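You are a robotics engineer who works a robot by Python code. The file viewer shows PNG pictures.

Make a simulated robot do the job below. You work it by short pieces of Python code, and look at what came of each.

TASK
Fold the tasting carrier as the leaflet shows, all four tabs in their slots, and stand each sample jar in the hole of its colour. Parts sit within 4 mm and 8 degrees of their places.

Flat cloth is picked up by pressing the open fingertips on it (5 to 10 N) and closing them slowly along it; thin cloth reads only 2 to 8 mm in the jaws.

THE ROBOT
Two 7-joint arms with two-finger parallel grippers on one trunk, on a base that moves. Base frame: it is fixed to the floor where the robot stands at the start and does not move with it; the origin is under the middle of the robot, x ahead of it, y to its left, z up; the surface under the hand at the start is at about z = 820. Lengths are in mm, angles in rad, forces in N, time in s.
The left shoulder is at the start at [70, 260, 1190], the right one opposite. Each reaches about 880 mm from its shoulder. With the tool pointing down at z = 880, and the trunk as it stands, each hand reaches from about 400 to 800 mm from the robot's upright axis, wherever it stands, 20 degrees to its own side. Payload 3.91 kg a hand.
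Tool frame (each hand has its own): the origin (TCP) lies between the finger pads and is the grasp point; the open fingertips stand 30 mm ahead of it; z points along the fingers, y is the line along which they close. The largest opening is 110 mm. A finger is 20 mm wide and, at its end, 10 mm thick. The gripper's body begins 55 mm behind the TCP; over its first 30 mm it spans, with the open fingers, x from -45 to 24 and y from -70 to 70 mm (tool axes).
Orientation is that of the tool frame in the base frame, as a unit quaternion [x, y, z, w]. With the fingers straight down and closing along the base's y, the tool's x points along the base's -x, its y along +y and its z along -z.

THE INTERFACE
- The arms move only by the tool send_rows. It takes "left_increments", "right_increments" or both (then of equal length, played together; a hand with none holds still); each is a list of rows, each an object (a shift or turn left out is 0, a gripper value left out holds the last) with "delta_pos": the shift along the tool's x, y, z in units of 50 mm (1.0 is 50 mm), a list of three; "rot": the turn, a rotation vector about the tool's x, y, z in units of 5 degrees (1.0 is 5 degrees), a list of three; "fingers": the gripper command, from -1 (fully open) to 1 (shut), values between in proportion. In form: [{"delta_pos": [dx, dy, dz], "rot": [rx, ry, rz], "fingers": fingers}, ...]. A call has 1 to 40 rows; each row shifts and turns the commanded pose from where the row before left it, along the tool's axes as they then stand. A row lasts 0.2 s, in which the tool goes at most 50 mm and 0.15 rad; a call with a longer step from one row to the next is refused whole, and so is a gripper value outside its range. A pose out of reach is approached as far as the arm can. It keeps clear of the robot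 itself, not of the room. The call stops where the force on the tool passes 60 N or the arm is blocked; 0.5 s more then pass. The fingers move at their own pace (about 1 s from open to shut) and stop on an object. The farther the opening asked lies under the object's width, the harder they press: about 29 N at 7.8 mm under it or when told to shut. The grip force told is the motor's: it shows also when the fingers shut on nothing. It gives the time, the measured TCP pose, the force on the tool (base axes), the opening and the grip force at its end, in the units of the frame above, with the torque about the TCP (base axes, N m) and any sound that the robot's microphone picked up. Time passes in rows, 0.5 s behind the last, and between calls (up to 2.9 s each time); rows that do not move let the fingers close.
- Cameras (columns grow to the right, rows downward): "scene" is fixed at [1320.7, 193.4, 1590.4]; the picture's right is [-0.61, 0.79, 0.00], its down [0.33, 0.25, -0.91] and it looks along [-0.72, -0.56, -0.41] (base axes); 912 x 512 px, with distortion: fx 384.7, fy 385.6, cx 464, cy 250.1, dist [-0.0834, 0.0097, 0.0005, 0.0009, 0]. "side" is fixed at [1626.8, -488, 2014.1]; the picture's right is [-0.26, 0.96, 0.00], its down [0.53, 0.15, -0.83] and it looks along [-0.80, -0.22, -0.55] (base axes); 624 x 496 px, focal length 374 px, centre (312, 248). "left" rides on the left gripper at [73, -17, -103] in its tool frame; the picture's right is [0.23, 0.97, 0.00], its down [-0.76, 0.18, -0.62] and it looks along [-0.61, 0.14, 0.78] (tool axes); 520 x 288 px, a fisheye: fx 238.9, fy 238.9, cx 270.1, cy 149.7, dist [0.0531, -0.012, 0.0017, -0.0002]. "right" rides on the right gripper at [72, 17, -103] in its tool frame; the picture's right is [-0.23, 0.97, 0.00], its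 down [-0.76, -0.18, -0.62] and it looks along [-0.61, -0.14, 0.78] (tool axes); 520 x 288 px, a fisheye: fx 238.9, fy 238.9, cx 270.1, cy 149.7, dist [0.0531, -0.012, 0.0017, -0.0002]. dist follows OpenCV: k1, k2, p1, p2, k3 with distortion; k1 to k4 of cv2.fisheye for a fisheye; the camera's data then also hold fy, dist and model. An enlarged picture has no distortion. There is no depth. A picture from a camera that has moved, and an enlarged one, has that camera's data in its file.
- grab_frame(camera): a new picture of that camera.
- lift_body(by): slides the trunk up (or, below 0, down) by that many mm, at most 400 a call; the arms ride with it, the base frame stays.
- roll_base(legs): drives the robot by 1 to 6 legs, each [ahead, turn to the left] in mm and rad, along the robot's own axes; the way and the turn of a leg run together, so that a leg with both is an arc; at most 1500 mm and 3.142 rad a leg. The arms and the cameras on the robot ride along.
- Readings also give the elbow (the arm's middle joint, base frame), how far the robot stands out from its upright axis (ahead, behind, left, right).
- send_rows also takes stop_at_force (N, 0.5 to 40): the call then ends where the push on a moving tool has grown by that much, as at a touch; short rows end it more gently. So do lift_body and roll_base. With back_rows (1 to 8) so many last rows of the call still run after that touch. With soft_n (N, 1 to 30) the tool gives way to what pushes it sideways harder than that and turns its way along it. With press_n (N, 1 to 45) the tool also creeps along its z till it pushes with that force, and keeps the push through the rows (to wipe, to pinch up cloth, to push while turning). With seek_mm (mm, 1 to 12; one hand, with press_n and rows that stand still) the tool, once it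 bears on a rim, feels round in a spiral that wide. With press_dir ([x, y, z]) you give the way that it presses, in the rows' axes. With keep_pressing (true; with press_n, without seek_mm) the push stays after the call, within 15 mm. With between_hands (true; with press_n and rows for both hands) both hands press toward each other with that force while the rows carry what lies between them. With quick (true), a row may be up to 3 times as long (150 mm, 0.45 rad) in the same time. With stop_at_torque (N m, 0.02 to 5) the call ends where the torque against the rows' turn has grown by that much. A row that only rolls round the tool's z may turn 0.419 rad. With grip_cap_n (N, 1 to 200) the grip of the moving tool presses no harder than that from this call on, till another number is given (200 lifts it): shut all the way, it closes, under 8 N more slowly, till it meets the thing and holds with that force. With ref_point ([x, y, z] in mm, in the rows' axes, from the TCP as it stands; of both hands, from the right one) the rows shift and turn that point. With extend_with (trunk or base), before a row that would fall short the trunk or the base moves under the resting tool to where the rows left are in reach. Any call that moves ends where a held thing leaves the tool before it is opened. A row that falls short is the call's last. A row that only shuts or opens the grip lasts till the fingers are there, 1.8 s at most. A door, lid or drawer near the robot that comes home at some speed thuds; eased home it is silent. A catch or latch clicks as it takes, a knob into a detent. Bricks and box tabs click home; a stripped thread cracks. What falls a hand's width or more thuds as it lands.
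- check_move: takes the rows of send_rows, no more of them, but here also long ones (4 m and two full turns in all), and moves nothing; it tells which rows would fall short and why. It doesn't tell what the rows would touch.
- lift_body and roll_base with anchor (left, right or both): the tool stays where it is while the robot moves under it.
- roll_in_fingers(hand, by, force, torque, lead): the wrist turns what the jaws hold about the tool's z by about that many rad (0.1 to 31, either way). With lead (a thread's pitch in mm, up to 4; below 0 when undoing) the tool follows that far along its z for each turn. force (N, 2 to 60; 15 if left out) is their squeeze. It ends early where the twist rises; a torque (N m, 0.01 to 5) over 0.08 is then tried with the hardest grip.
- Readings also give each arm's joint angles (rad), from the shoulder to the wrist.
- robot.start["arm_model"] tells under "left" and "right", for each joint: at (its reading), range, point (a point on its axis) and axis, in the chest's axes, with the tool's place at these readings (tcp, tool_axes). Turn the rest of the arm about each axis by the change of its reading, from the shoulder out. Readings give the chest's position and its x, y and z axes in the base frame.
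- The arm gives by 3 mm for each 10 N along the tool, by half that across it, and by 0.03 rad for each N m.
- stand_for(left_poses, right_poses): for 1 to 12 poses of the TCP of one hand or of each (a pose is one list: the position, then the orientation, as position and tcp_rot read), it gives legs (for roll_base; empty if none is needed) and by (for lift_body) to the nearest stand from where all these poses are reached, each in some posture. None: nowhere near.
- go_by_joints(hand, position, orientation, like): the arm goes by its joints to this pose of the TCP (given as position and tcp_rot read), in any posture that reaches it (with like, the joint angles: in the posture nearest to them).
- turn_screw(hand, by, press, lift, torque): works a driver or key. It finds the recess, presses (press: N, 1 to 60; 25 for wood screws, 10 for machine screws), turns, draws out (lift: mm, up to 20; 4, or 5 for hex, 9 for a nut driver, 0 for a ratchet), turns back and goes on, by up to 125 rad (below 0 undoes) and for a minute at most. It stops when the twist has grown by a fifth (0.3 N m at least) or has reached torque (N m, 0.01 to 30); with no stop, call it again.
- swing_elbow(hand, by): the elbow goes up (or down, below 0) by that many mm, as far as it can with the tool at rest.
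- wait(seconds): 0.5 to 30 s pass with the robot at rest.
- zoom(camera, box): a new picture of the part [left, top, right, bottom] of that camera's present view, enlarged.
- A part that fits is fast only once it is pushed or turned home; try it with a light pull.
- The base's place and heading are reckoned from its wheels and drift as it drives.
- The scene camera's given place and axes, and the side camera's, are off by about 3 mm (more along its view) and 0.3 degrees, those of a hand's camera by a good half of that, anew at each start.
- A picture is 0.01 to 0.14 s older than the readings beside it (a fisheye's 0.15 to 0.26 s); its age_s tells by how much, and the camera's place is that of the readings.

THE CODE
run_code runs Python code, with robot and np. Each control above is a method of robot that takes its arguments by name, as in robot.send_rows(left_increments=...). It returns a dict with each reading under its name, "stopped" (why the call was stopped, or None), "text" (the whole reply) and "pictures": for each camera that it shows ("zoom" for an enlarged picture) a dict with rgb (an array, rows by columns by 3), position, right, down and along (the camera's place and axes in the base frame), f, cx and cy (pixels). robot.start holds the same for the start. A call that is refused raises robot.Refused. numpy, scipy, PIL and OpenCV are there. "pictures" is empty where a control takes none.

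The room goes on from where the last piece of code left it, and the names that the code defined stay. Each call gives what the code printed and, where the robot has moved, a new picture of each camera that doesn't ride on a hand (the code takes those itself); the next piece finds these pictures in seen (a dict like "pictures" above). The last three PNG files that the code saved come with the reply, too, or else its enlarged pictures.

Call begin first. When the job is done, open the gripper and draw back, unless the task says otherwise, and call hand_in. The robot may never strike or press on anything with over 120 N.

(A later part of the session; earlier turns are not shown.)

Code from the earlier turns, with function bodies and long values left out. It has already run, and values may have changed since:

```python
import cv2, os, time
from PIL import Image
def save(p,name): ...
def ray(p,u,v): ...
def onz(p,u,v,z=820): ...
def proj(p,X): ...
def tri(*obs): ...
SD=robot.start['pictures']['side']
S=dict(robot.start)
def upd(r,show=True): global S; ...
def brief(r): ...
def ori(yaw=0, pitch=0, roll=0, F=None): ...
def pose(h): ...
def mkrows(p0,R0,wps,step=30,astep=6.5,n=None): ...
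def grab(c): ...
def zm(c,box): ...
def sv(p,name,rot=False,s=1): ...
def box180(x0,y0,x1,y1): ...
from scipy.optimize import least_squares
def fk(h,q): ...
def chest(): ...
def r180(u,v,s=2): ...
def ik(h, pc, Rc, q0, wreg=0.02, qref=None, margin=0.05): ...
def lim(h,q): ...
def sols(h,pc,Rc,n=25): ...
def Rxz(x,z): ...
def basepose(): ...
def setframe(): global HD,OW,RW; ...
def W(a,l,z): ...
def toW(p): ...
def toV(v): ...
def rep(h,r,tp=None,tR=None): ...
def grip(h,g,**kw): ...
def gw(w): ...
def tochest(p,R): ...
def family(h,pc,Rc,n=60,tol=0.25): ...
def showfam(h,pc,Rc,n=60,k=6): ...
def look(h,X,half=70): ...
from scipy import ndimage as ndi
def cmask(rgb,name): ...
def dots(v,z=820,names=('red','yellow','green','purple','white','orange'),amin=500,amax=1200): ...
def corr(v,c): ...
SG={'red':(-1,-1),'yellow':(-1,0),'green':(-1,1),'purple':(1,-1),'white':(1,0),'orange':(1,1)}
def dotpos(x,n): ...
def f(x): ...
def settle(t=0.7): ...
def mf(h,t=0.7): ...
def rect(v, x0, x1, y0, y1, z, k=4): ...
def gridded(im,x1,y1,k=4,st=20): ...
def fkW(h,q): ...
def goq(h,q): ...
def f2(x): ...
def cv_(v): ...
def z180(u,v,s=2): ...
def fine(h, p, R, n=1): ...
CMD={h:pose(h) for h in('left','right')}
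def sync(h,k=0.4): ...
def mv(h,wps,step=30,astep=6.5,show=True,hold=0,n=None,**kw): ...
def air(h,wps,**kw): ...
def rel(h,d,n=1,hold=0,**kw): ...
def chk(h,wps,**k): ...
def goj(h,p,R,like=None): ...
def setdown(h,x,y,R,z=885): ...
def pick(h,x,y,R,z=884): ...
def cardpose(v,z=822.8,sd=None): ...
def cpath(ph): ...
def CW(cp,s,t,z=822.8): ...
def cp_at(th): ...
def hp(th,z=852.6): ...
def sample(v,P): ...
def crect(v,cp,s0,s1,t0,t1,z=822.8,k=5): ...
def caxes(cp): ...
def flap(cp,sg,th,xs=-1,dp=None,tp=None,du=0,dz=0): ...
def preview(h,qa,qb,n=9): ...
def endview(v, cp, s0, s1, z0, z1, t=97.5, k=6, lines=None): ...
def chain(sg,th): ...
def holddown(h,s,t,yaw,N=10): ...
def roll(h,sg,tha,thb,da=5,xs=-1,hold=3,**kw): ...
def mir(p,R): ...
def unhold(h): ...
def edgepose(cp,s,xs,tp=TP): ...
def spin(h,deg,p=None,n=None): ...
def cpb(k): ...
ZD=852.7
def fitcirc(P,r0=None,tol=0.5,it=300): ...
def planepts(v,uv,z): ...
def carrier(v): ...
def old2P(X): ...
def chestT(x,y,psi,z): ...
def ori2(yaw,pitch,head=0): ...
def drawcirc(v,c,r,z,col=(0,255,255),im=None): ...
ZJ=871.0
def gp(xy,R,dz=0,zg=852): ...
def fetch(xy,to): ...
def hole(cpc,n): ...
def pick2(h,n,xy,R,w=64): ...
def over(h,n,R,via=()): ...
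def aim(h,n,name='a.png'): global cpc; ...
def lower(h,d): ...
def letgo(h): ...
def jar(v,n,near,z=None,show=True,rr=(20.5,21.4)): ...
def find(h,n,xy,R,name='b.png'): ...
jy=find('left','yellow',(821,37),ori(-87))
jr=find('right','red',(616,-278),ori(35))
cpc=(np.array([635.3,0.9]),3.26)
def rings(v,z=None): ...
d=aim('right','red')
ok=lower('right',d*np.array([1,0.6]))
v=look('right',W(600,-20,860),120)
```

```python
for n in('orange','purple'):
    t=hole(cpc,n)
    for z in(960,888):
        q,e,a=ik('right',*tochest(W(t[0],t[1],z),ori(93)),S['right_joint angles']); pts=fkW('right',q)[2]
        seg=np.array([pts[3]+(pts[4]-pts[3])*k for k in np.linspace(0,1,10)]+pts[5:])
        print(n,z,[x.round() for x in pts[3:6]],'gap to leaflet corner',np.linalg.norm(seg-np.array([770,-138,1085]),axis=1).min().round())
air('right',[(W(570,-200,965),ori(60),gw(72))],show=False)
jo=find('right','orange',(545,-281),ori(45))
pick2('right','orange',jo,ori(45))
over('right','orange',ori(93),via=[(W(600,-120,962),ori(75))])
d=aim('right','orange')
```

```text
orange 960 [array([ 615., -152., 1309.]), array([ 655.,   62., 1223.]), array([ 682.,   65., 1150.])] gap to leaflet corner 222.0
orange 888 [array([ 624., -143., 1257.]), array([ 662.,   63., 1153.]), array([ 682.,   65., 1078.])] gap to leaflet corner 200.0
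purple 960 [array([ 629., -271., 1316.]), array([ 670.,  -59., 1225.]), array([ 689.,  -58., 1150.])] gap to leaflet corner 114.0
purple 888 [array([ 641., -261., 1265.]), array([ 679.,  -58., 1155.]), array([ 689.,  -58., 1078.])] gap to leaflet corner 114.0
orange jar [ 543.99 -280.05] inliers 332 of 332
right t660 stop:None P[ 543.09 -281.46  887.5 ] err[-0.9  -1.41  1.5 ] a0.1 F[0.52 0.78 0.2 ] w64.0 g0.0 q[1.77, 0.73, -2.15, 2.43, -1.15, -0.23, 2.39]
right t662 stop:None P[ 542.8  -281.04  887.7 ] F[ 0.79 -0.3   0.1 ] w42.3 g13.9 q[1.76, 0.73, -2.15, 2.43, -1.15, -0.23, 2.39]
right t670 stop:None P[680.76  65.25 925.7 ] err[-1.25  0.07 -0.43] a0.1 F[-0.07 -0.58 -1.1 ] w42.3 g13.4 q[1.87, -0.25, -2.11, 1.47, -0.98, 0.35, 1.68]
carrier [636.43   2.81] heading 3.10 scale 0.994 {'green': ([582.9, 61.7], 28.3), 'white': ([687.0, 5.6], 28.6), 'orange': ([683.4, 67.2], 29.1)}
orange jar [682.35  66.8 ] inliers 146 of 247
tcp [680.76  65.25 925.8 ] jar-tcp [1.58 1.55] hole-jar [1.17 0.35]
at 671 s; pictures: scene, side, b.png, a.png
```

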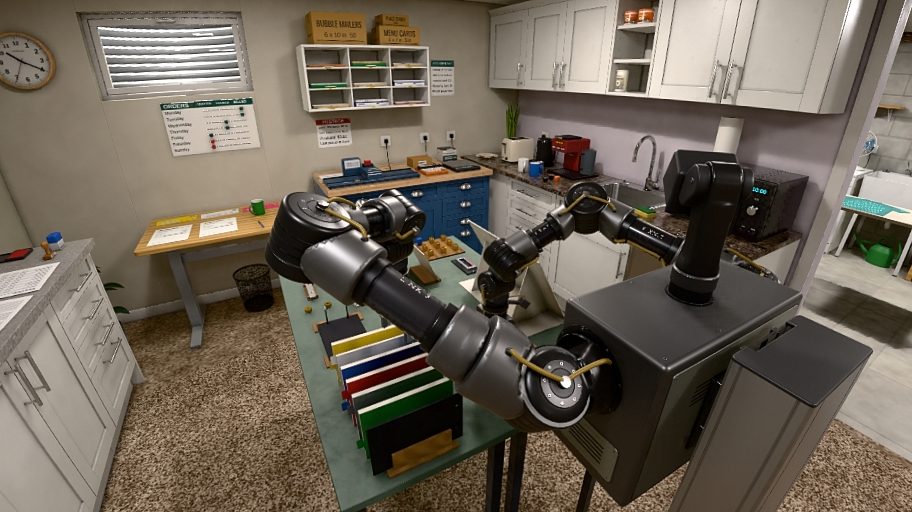

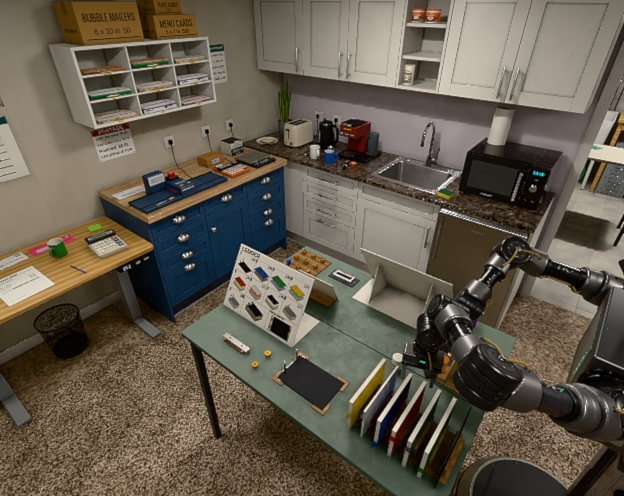

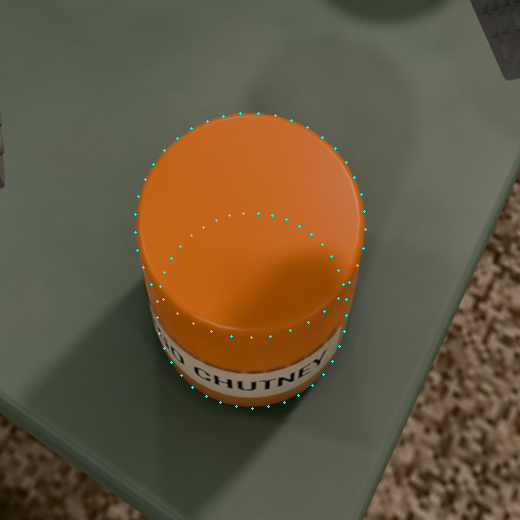

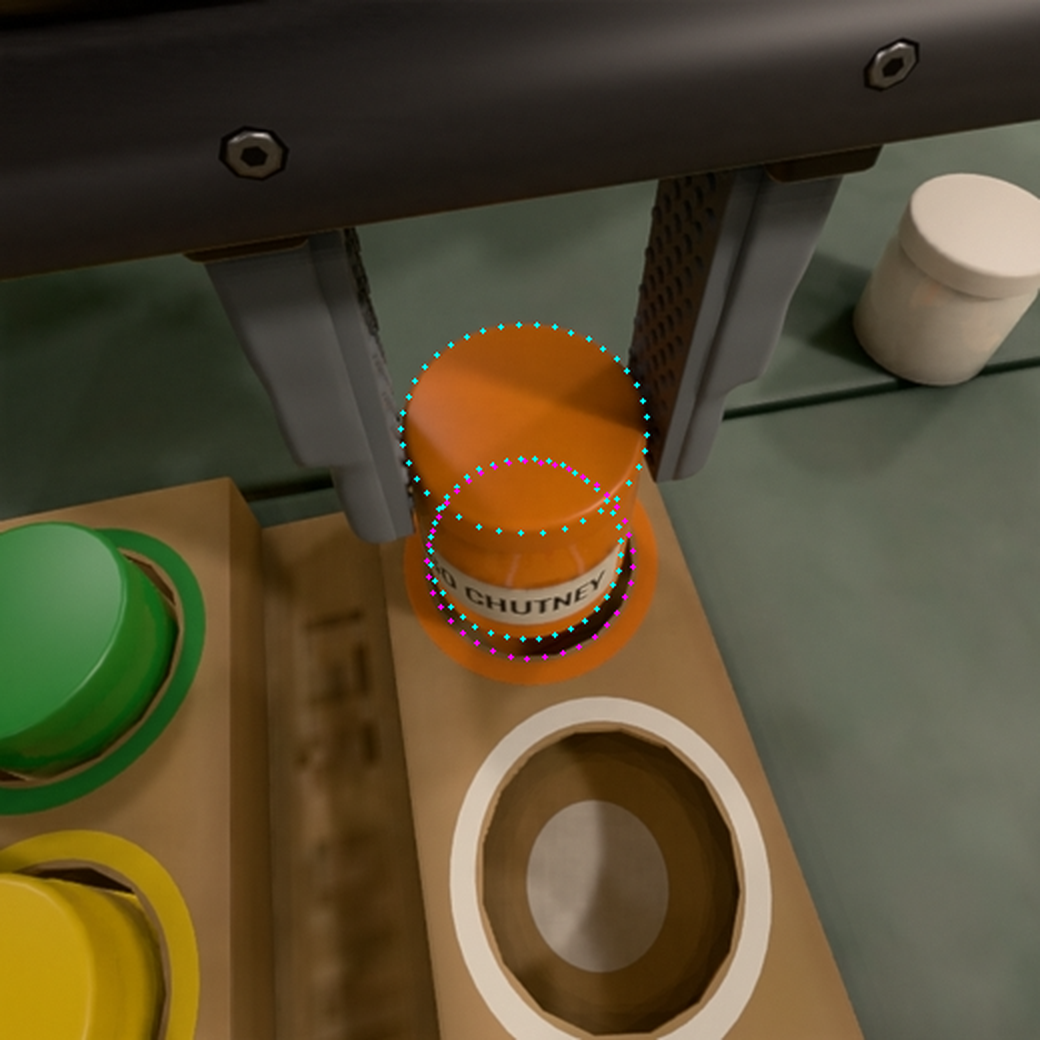

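```python
ok=lower('right',d); assert ok
letgo('right'); air('right',[(W(610,-20,975),ori(85)),(W(600,-280,990),ori(40),gw(72))],show=False)
air('left',[(W(740,190,1070),ori(-55)),(W(810,130,1010),ori(-50))],show=False)
jw=find('left','white',(823,132),ori(-50))
pick2('left','white',jw,ori(-50))
over('left','white',ori(-87),via=[(W(760,70,962),ori(-65))])
d=aim('left','white')
```

```text
right t678 stop:stopped in row 9 (right hand): the force on the tool changed by as much as was asked; the commanded pose now lies on the row's line, as far along as the tool got P[683.43  64.69 889.5 ] err[ 0.75 -0.86  4.87] a0.1 F[ 0.35 -0.28  0.2 ] w42.3 g14.1 q[1.76, -0.25, -2.1, 1.41, -1.03, 0.28, 1.62]
    ["stopped in row 9 (right hand): the force on the tool changed by as much as was asked; the commanded pose now lies on the row's line, as far along as the tool got"]
seated dz 2.4 (expected 2.5)
right t679 stop:None P[683.57  64.87 889.3 ] F[-0.27 -0.12 -0.2 ] w56.1 g0.1 q[1.76, -0.25, -2.1, 1.4, -1.03, 0.28, 1.62]
white jar [824.23 132.06] inliers 330 of 330
left t691 stop:None P[825.86 132.72 887.9 ] err[1.63 0.66 1.9 ] a0.2 F[-0.13  0.05 -0.2 ] w64.2 g0.1 q[1.72, 0.1, -2.2, 1.15, -1.05, 0.38, 1.82]
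left t693 stop:None P[825.63 132.73 888.2 ] F[-0.69 -0.42  0.7 ] w42.3 g13.8 q[1.72, 0.1, -2.2, 1.15, -1.05, 0.38, 1.81]
left t699 stop:None P[686.21   5.86 926.6 ] err[-0.64  0.32  0.13] a0.3 F[ 0.68  0.2  -0.4 ] w42.2 g14.4 q[1.85, -0.04, -2.06, 1.64, -1.05, 0.24, 1.74]
carrier [635.65   1.24] heading 3.62 scale 0.988 {'red': ([589.2, -62.9], 27.9), 'yellow': ([585.4, -1.8], 28.7), 'orange': ([681.6, 65.2], 28.7)}
white jar [686.12   6.29] inliers 102 of 161
tcp [686.44   5.85 926.5 ] jar-tcp [-0.32  0.44] hole-jar [-0.07 -1.86]
at 700 s; pictures: scene, side, b.png, a.png
```

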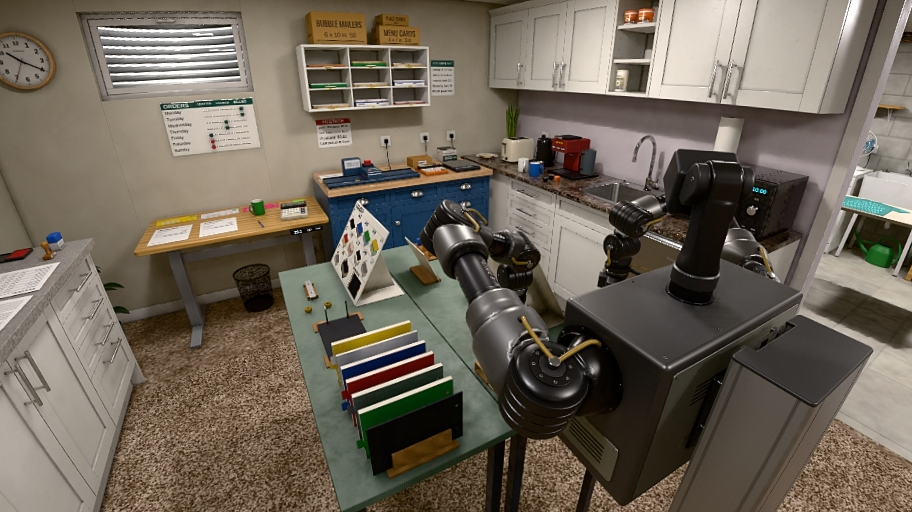

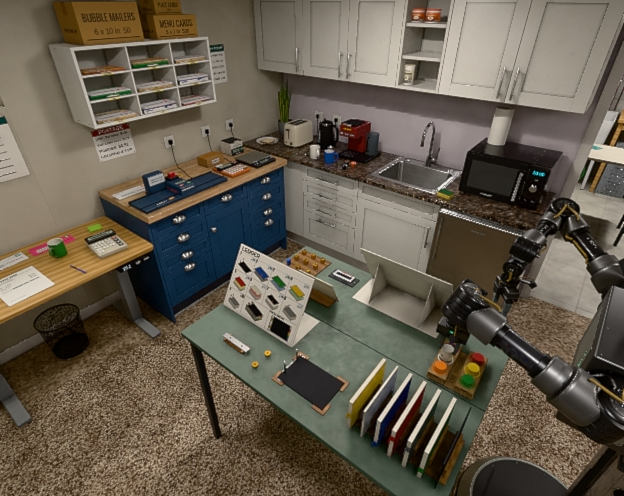

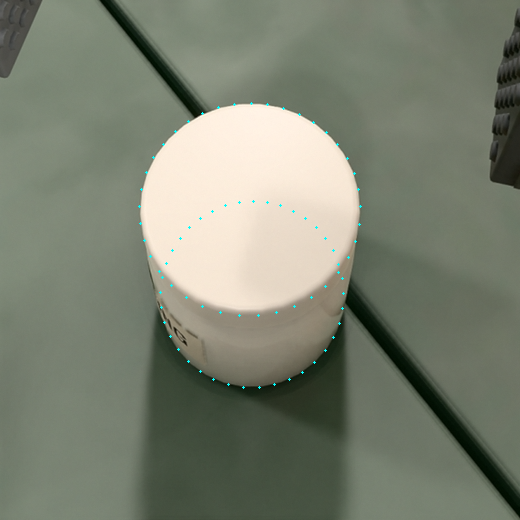

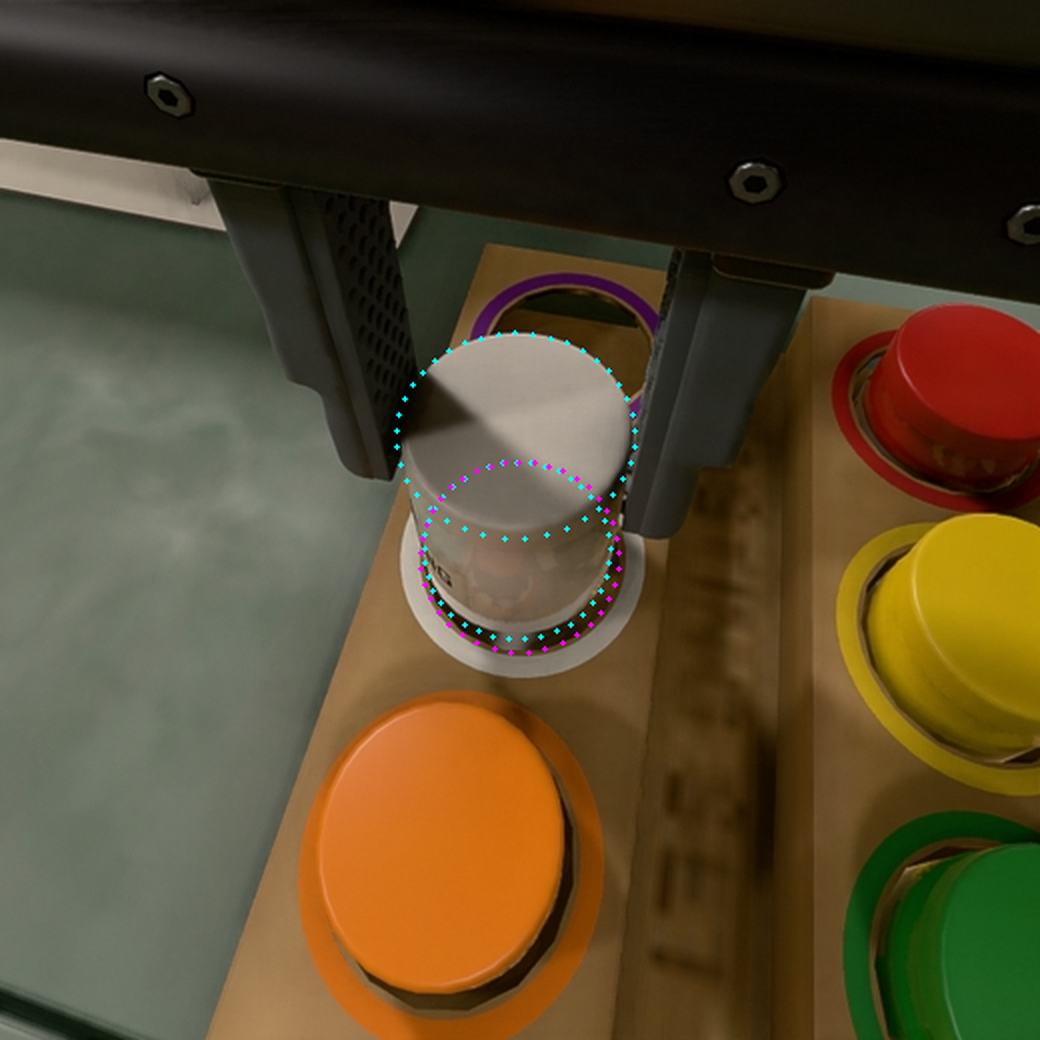

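```python
ok=lower('left',(-0.1,-1.3)); assert ok
letgo('left'); air('left',[(W(660,70,1010),ori(-87)),(W(660,200,1070),ori(-87)),(W(660,330,1090),ori(-70),-1)],show=False)
air('right',[(W(640,-275,960),ori(25))],show=False)
jp=find('right','purple',(683,-271),ori(25))
pick2('right','purple',jp,ori(25))
over('right','purple',ori(93),via=[(W(620,-230,962),ori(40)),(W(620,-90,962),ori(90))])
d=aim('right','purple')
```

```text
left t706 stop:stopped in row 8 (left hand): the force on the tool changed by as much as was asked; the commanded pose now lies on the row's line, as far along as the tool got P[684.28   4.55 891.2 ] err[-2.22  0.18  6.23] a0.1 F[-0.36 -0.16  0.8 ] w42.2 g13.5 q[1.77, -0.06, -2.09, 1.6, -1.03, 0.18, 1.72]
    ["stopped in row 8 (left hand): the force on the tool changed by as much as was asked; the commanded pose now lies on the row's line, as far along as the tool got"]
seated dz 3.7 (expected 2.5)
left t707 stop:None P[684.32   4.46 891.  ] F[-0.38  0.6   0.5 ] w56.1 g0.1 q[1.77, -0.06, -2.09, 1.6, -1.03, 0.18, 1.72]
purple jar [ 681.69 -272.03] inliers 319 of 319
right t718 stop:None P[ 682.14 -271.97  885.8 ] err[ 0.45  0.05 -0.2 ] a0.3 F[-0.75  0.21 -0.4 ] w63.8 g0.0 q[1.77, 0.62, -2.12, 1.91, -1.11, 0.02, 2.38]
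right t720 stop:None P[ 682.86 -273.08  887.  ] F[-0.33 -0.48  0.2 ] w42.3 g14.0 q[1.77, 0.62, -2.12, 1.91, -1.11, 0.02, 2.38]
right t727 stop:None P[689.14 -58.18 925.3 ] err[-0.8  -1.03 -0.37] a0.2 F[-0.03  0.31  0.  ] w42.1 g14.1 q[1.83, 0.09, -2.04, 1.72, -1.09, 0.19, 1.57]
carrier [635.67   0.67] heading 3.08 scale 0.995 {'red': ([588.5, -63.9], 28.3), 'yellow': ([585.1, -2.0], 28.6), 'purple': ([689.2, -58.2], 28.2)}
purple jar [690.97 -58.5 ] inliers 159 of 243
tcp [688.87 -58.3  925.4 ] jar-tcp [ 2.1 -0.2] hole-jar [-1.55  0.28]
at 728 s; pictures: scene, side, b.png, a.png
```

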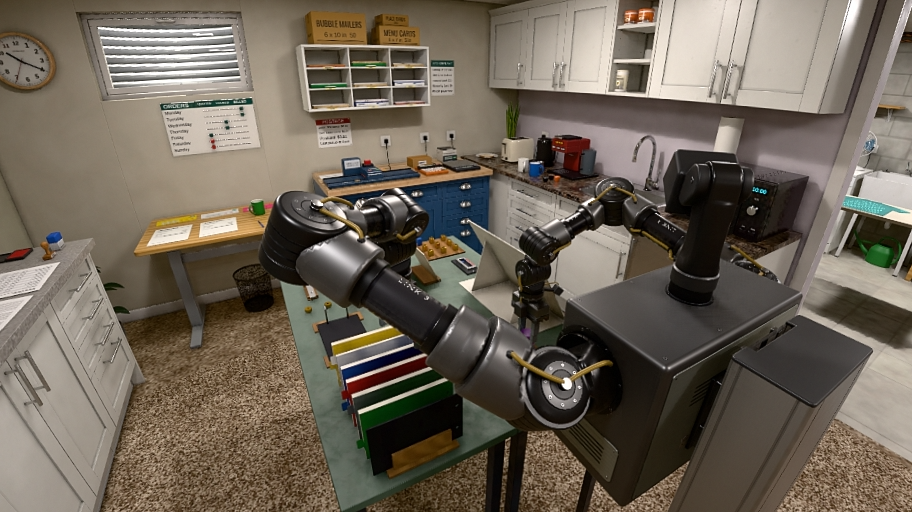

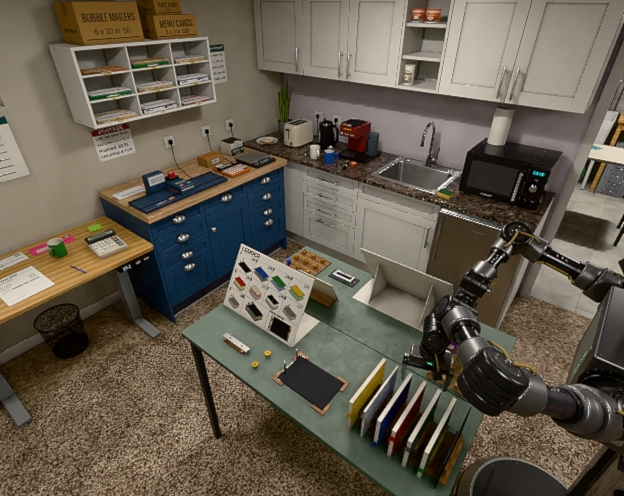

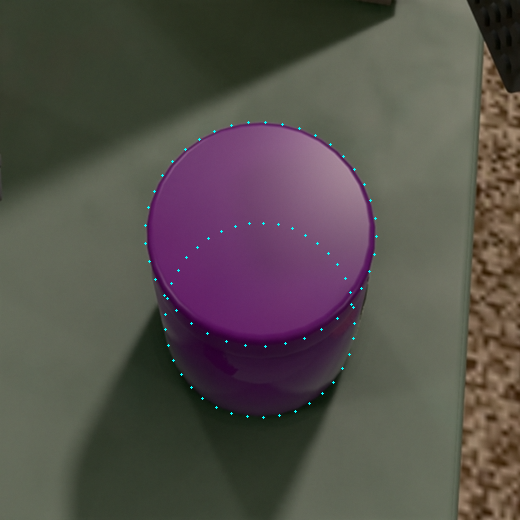

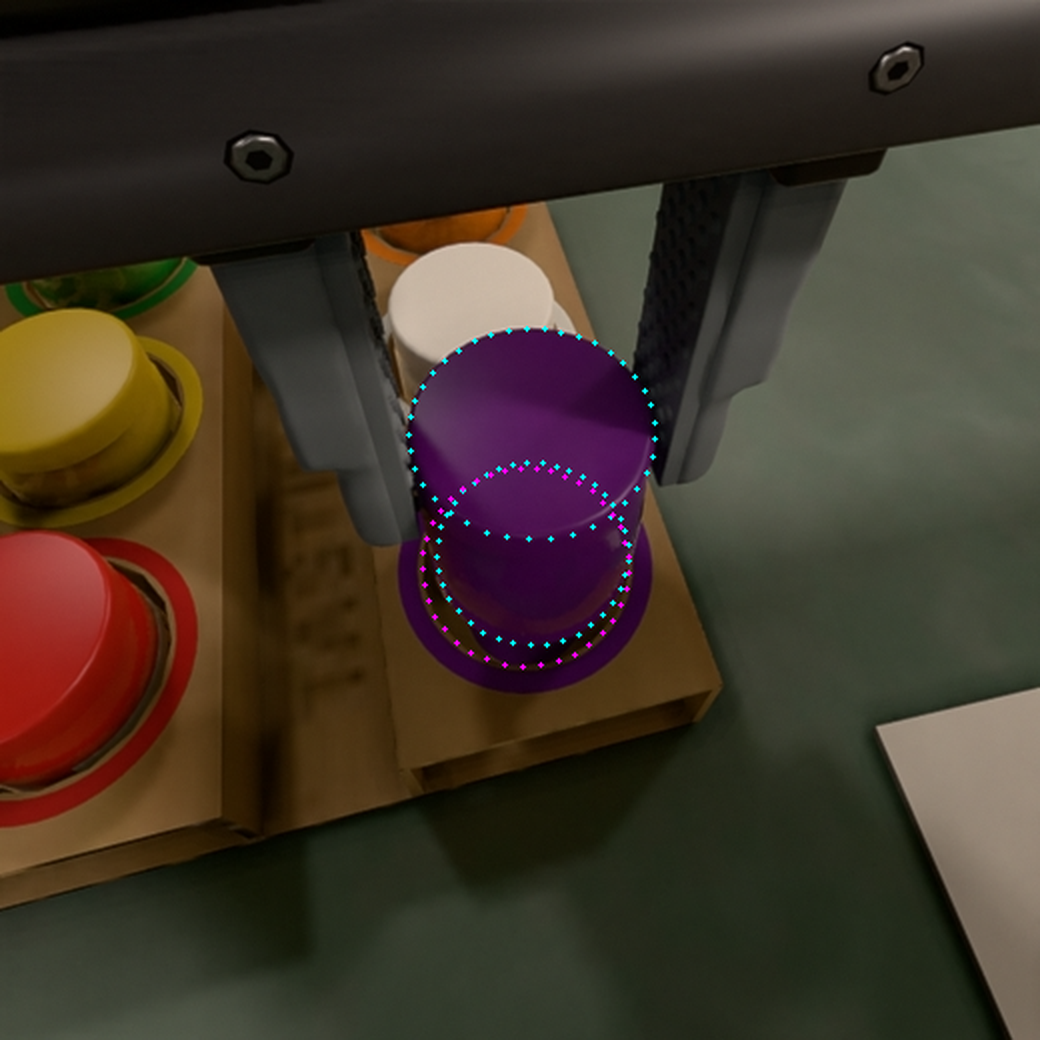

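```python
ok=lower('right',d); assert ok
letgo('right')
fin=[]
for P,yaw in(((636,-10,1010),90),((625,0,1010),35)):
    air('right',[(W(*P),ori(yaw),-1)],show=False); settle(0.8)
    v=look('right',W(636,1,860),100); fin.append(v); c2=carrier(v)
    im=None
    for n in SG:
        t=hole(c2 or cpc,n); im=drawcirc(v,t,20.9,873.5,im=im)
    Image.fromarray(im[::-1,::-1]).resize((1040,1040),Image.LANCZOS).save('f%d.png'%len(fin))
```

```text
right t734 stop:stopped in row 10 (right hand): the force on the tool changed by as much as was asked; the commanded pose now lies on the row's line, as far along as the tool got P[688.42 -57.3  889.  ] err[ 0.35 -0.01  4.83] a0.1 F[ 0.34 -0.51  0.6 ] w42.1 g14.2 q[1.75, 0.07, -2.07, 1.69, -1.07, 0.13, 1.55]
    ["stopped in row 10 (right hand): the force on the tool changed by as much as was asked; the commanded pose now lies on the row's line, as far along as the tool got"]
seated dz 2.3 (expected 2.5)
right t735 stop:None P[688.03 -58.13 888.7 ] F[ 0.26 -0.1   1.1 ] w56.1 g0.1 q[1.75, 0.07, -2.07, 1.7, -1.07, 0.12, 1.55]
carrier [635.54   1.7 ] heading 3.28 scale 1.000 {'red': ([588.6, -63.0], 28.5), 'yellow': ([585.0, -1.1], 28.8), 'green': ([581.5, 60.7], 28.2), 'purple': ([689.6, -57.3], 28.4), 'orange': ([682.3, 66.4], 29.4)}
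carrier [636.62   2.05] heading 3.30 scale 1.002 {'red': ([589.7, -63.0], 28.5), 'yellow': ([586.0, -0.9], 28.9), 'green': ([582.4, 61.2], 28.5), 'purple': ([690.7, -57.0], 28.3), 'orange': ([683.7, 66.9], 29.4)}
at 742 s; pictures: scene, side, f1.png, f2.png
```

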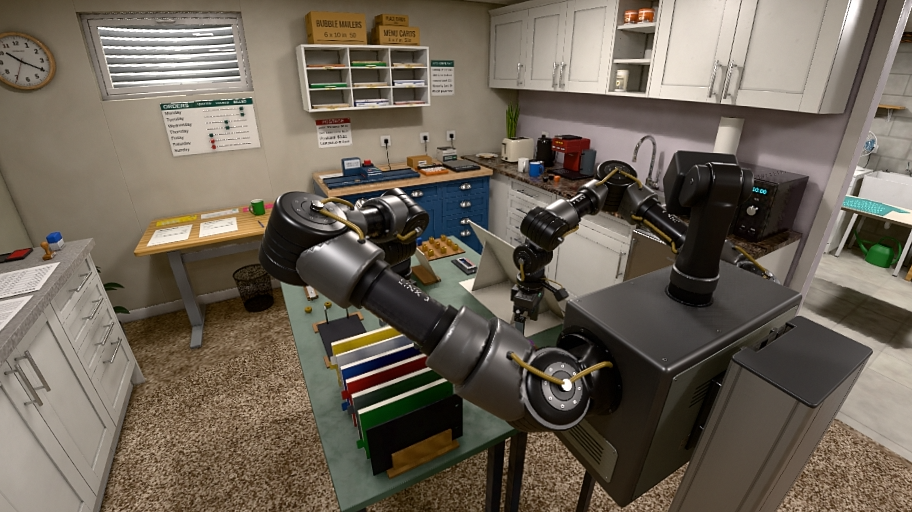

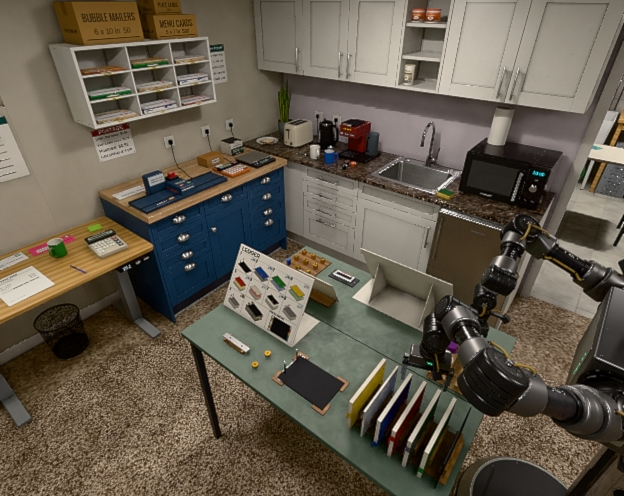

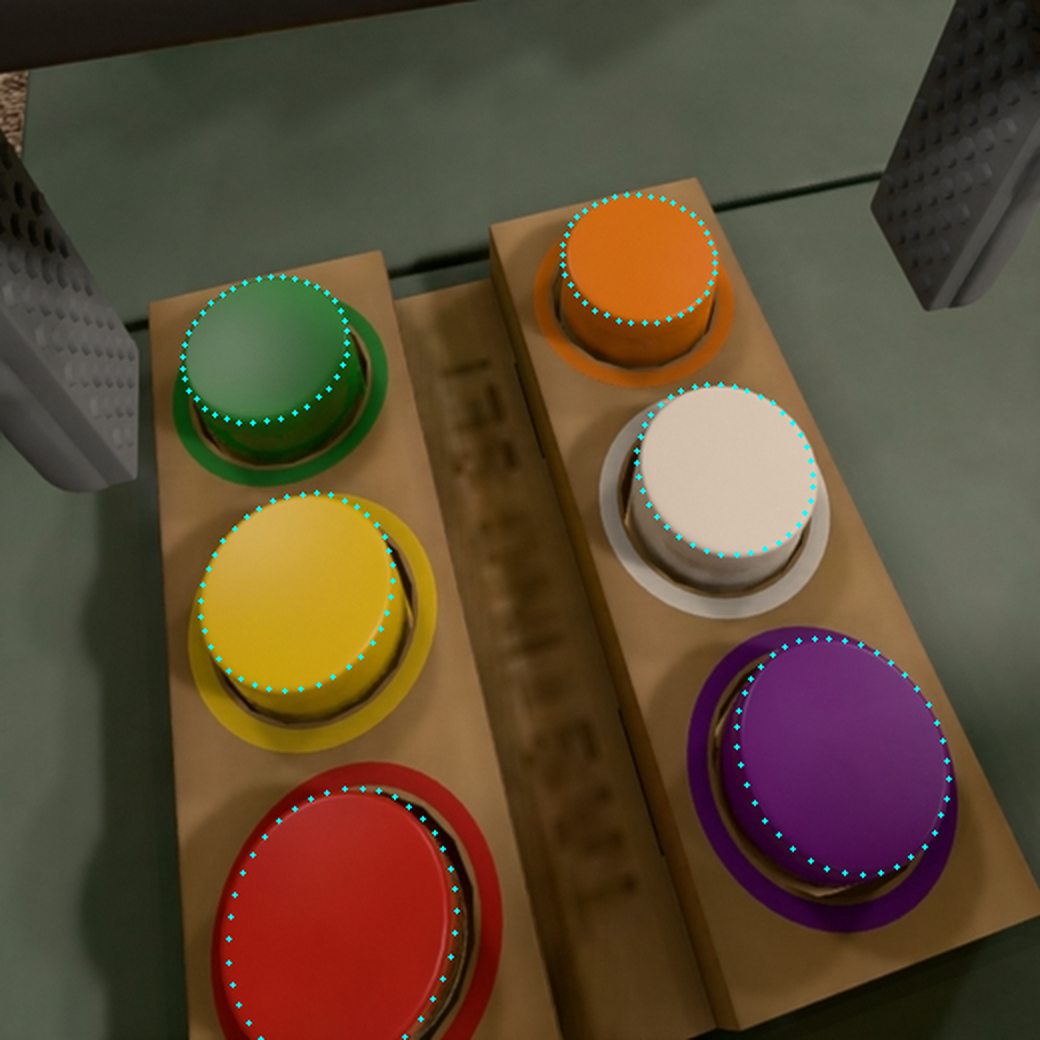

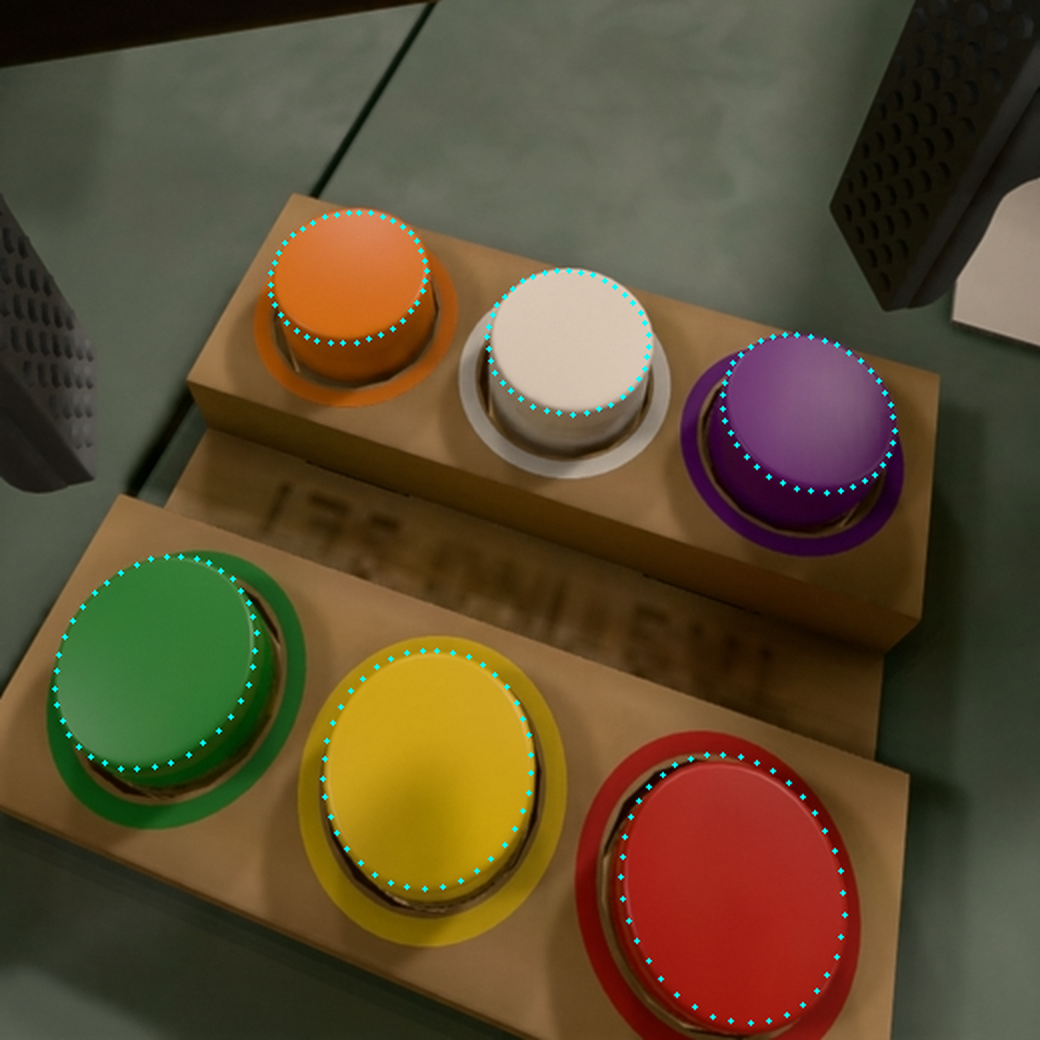

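```python
air('right',[(W(600,-150,1050),ori(40)),(W(590,-300,1080),ori(45),-1)],show=False)
r=upd(robot.roll_base(legs=[[-190,0]]),False); settle(3)
print(r['stopped'],toW(S['left_position']),toW(S['right_position']),S['left_grip_width'],S['right_grip_width'])
for h in CMD: CMD[h]=pose(h)
sv(zm('side',[415,325,505,405]),'a.png',False,1.5)
now=grab('side'); Image.fromarray(np.hstack([SD['rgb'][220:496,170:530],now['rgb'][220:496,170:530]])).resize((1440,552),Image.LANCZOS).save('b.png')
sv(look('right',W(636,1,845),45),'c.png',True,2)
```

```text
None [ 471.2   328.77 1089.  ] [ 396.9  -300.41 1080.1 ] 110.0 109.9
at 751 s; pictures: scene, side, a.png, b.png, c.png
```

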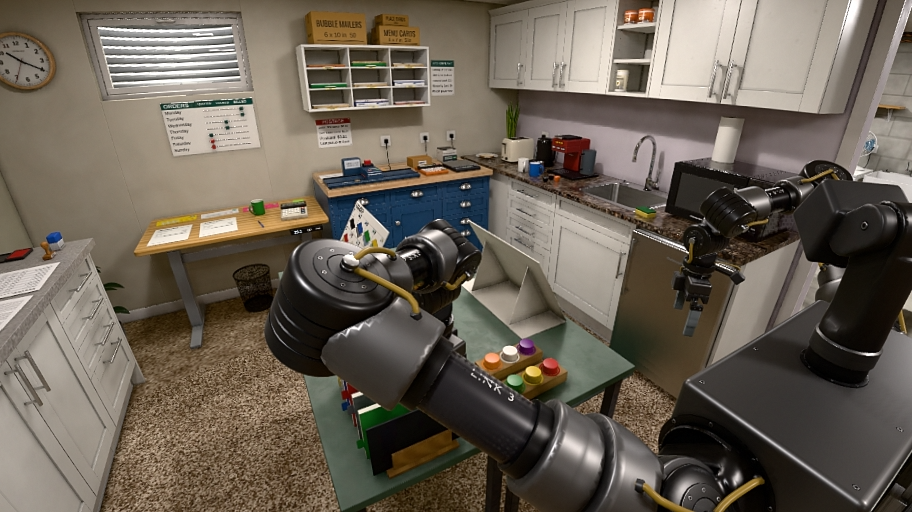

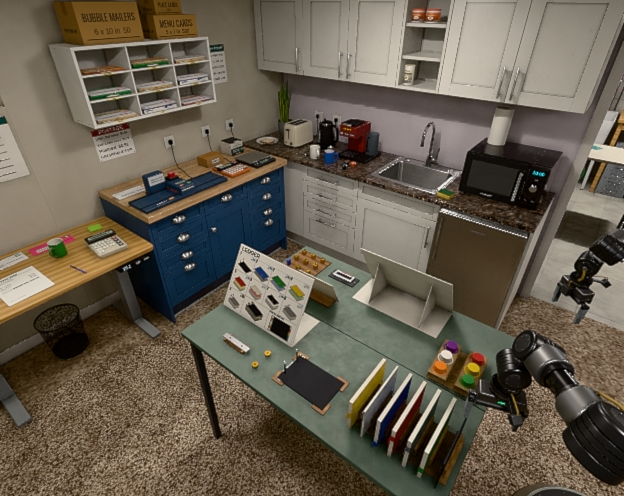

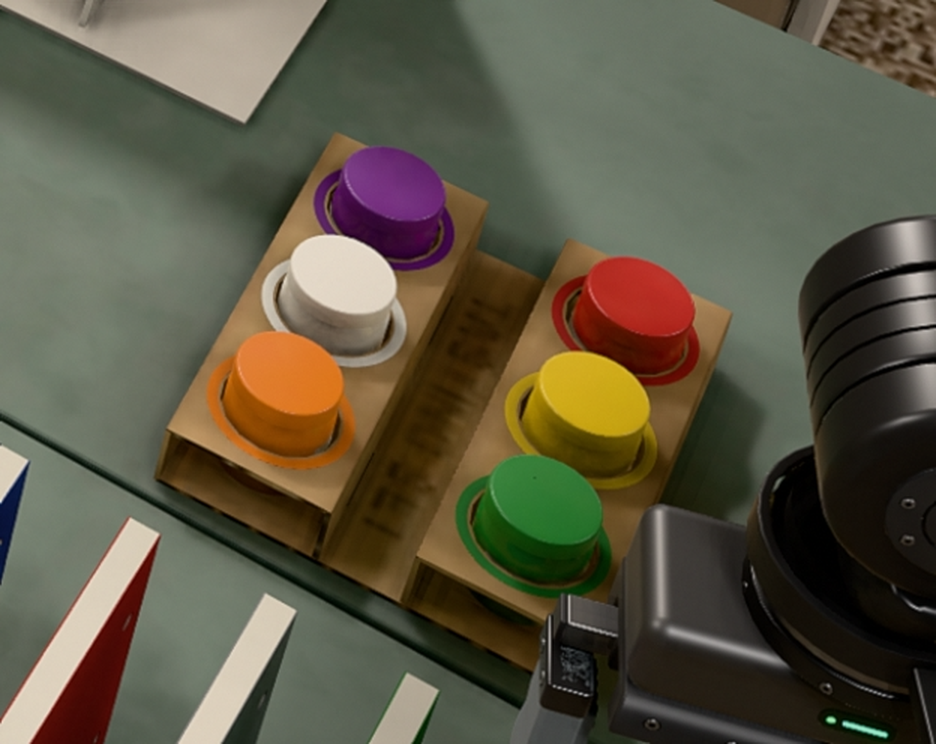

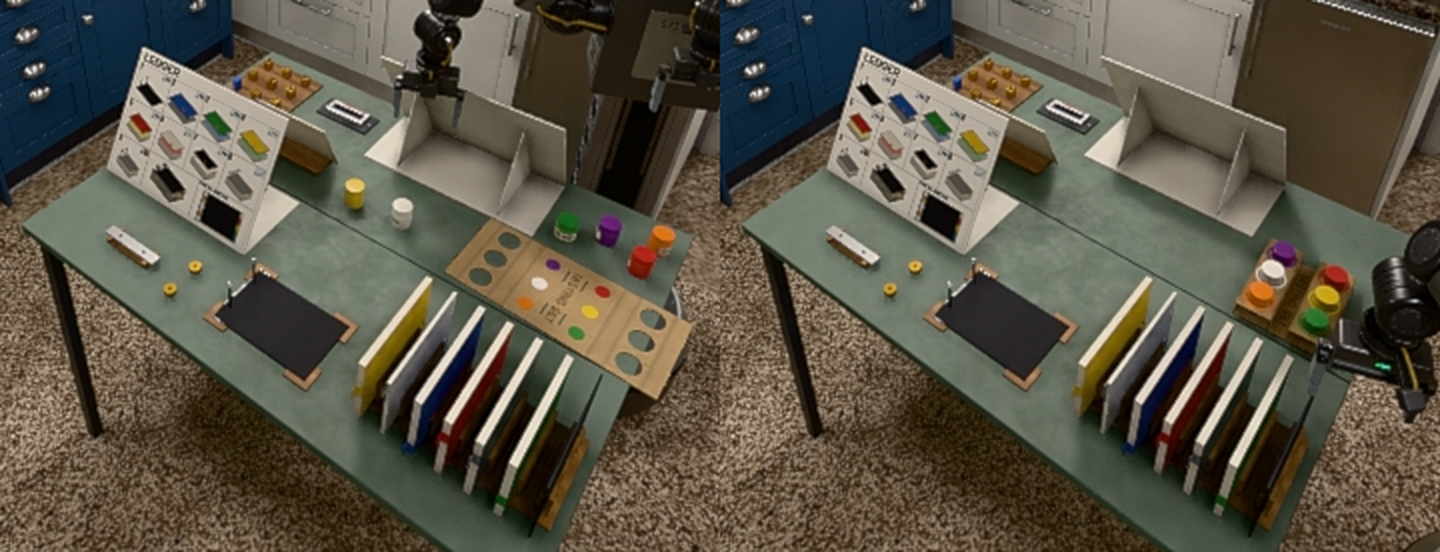

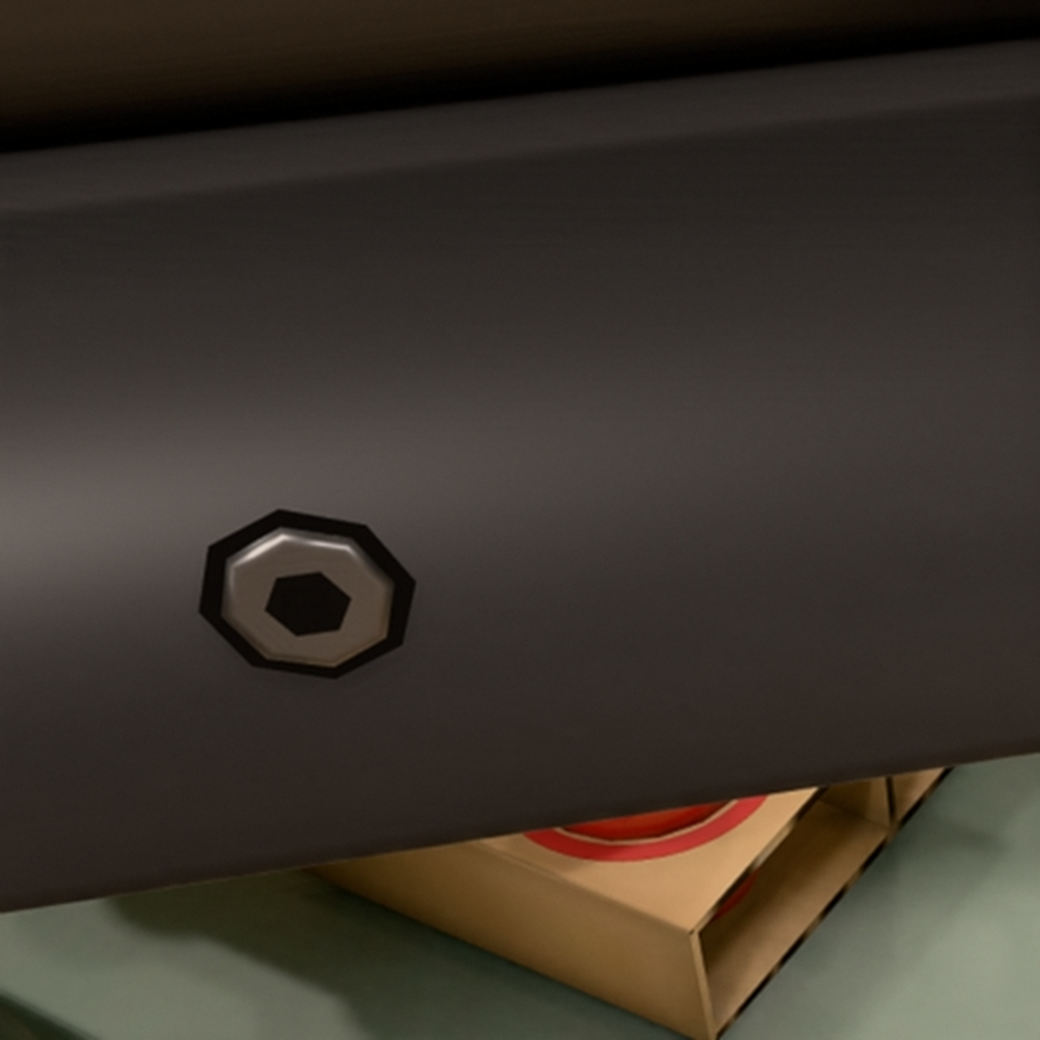

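Request:
hand_in()

```text
Handed in.
```

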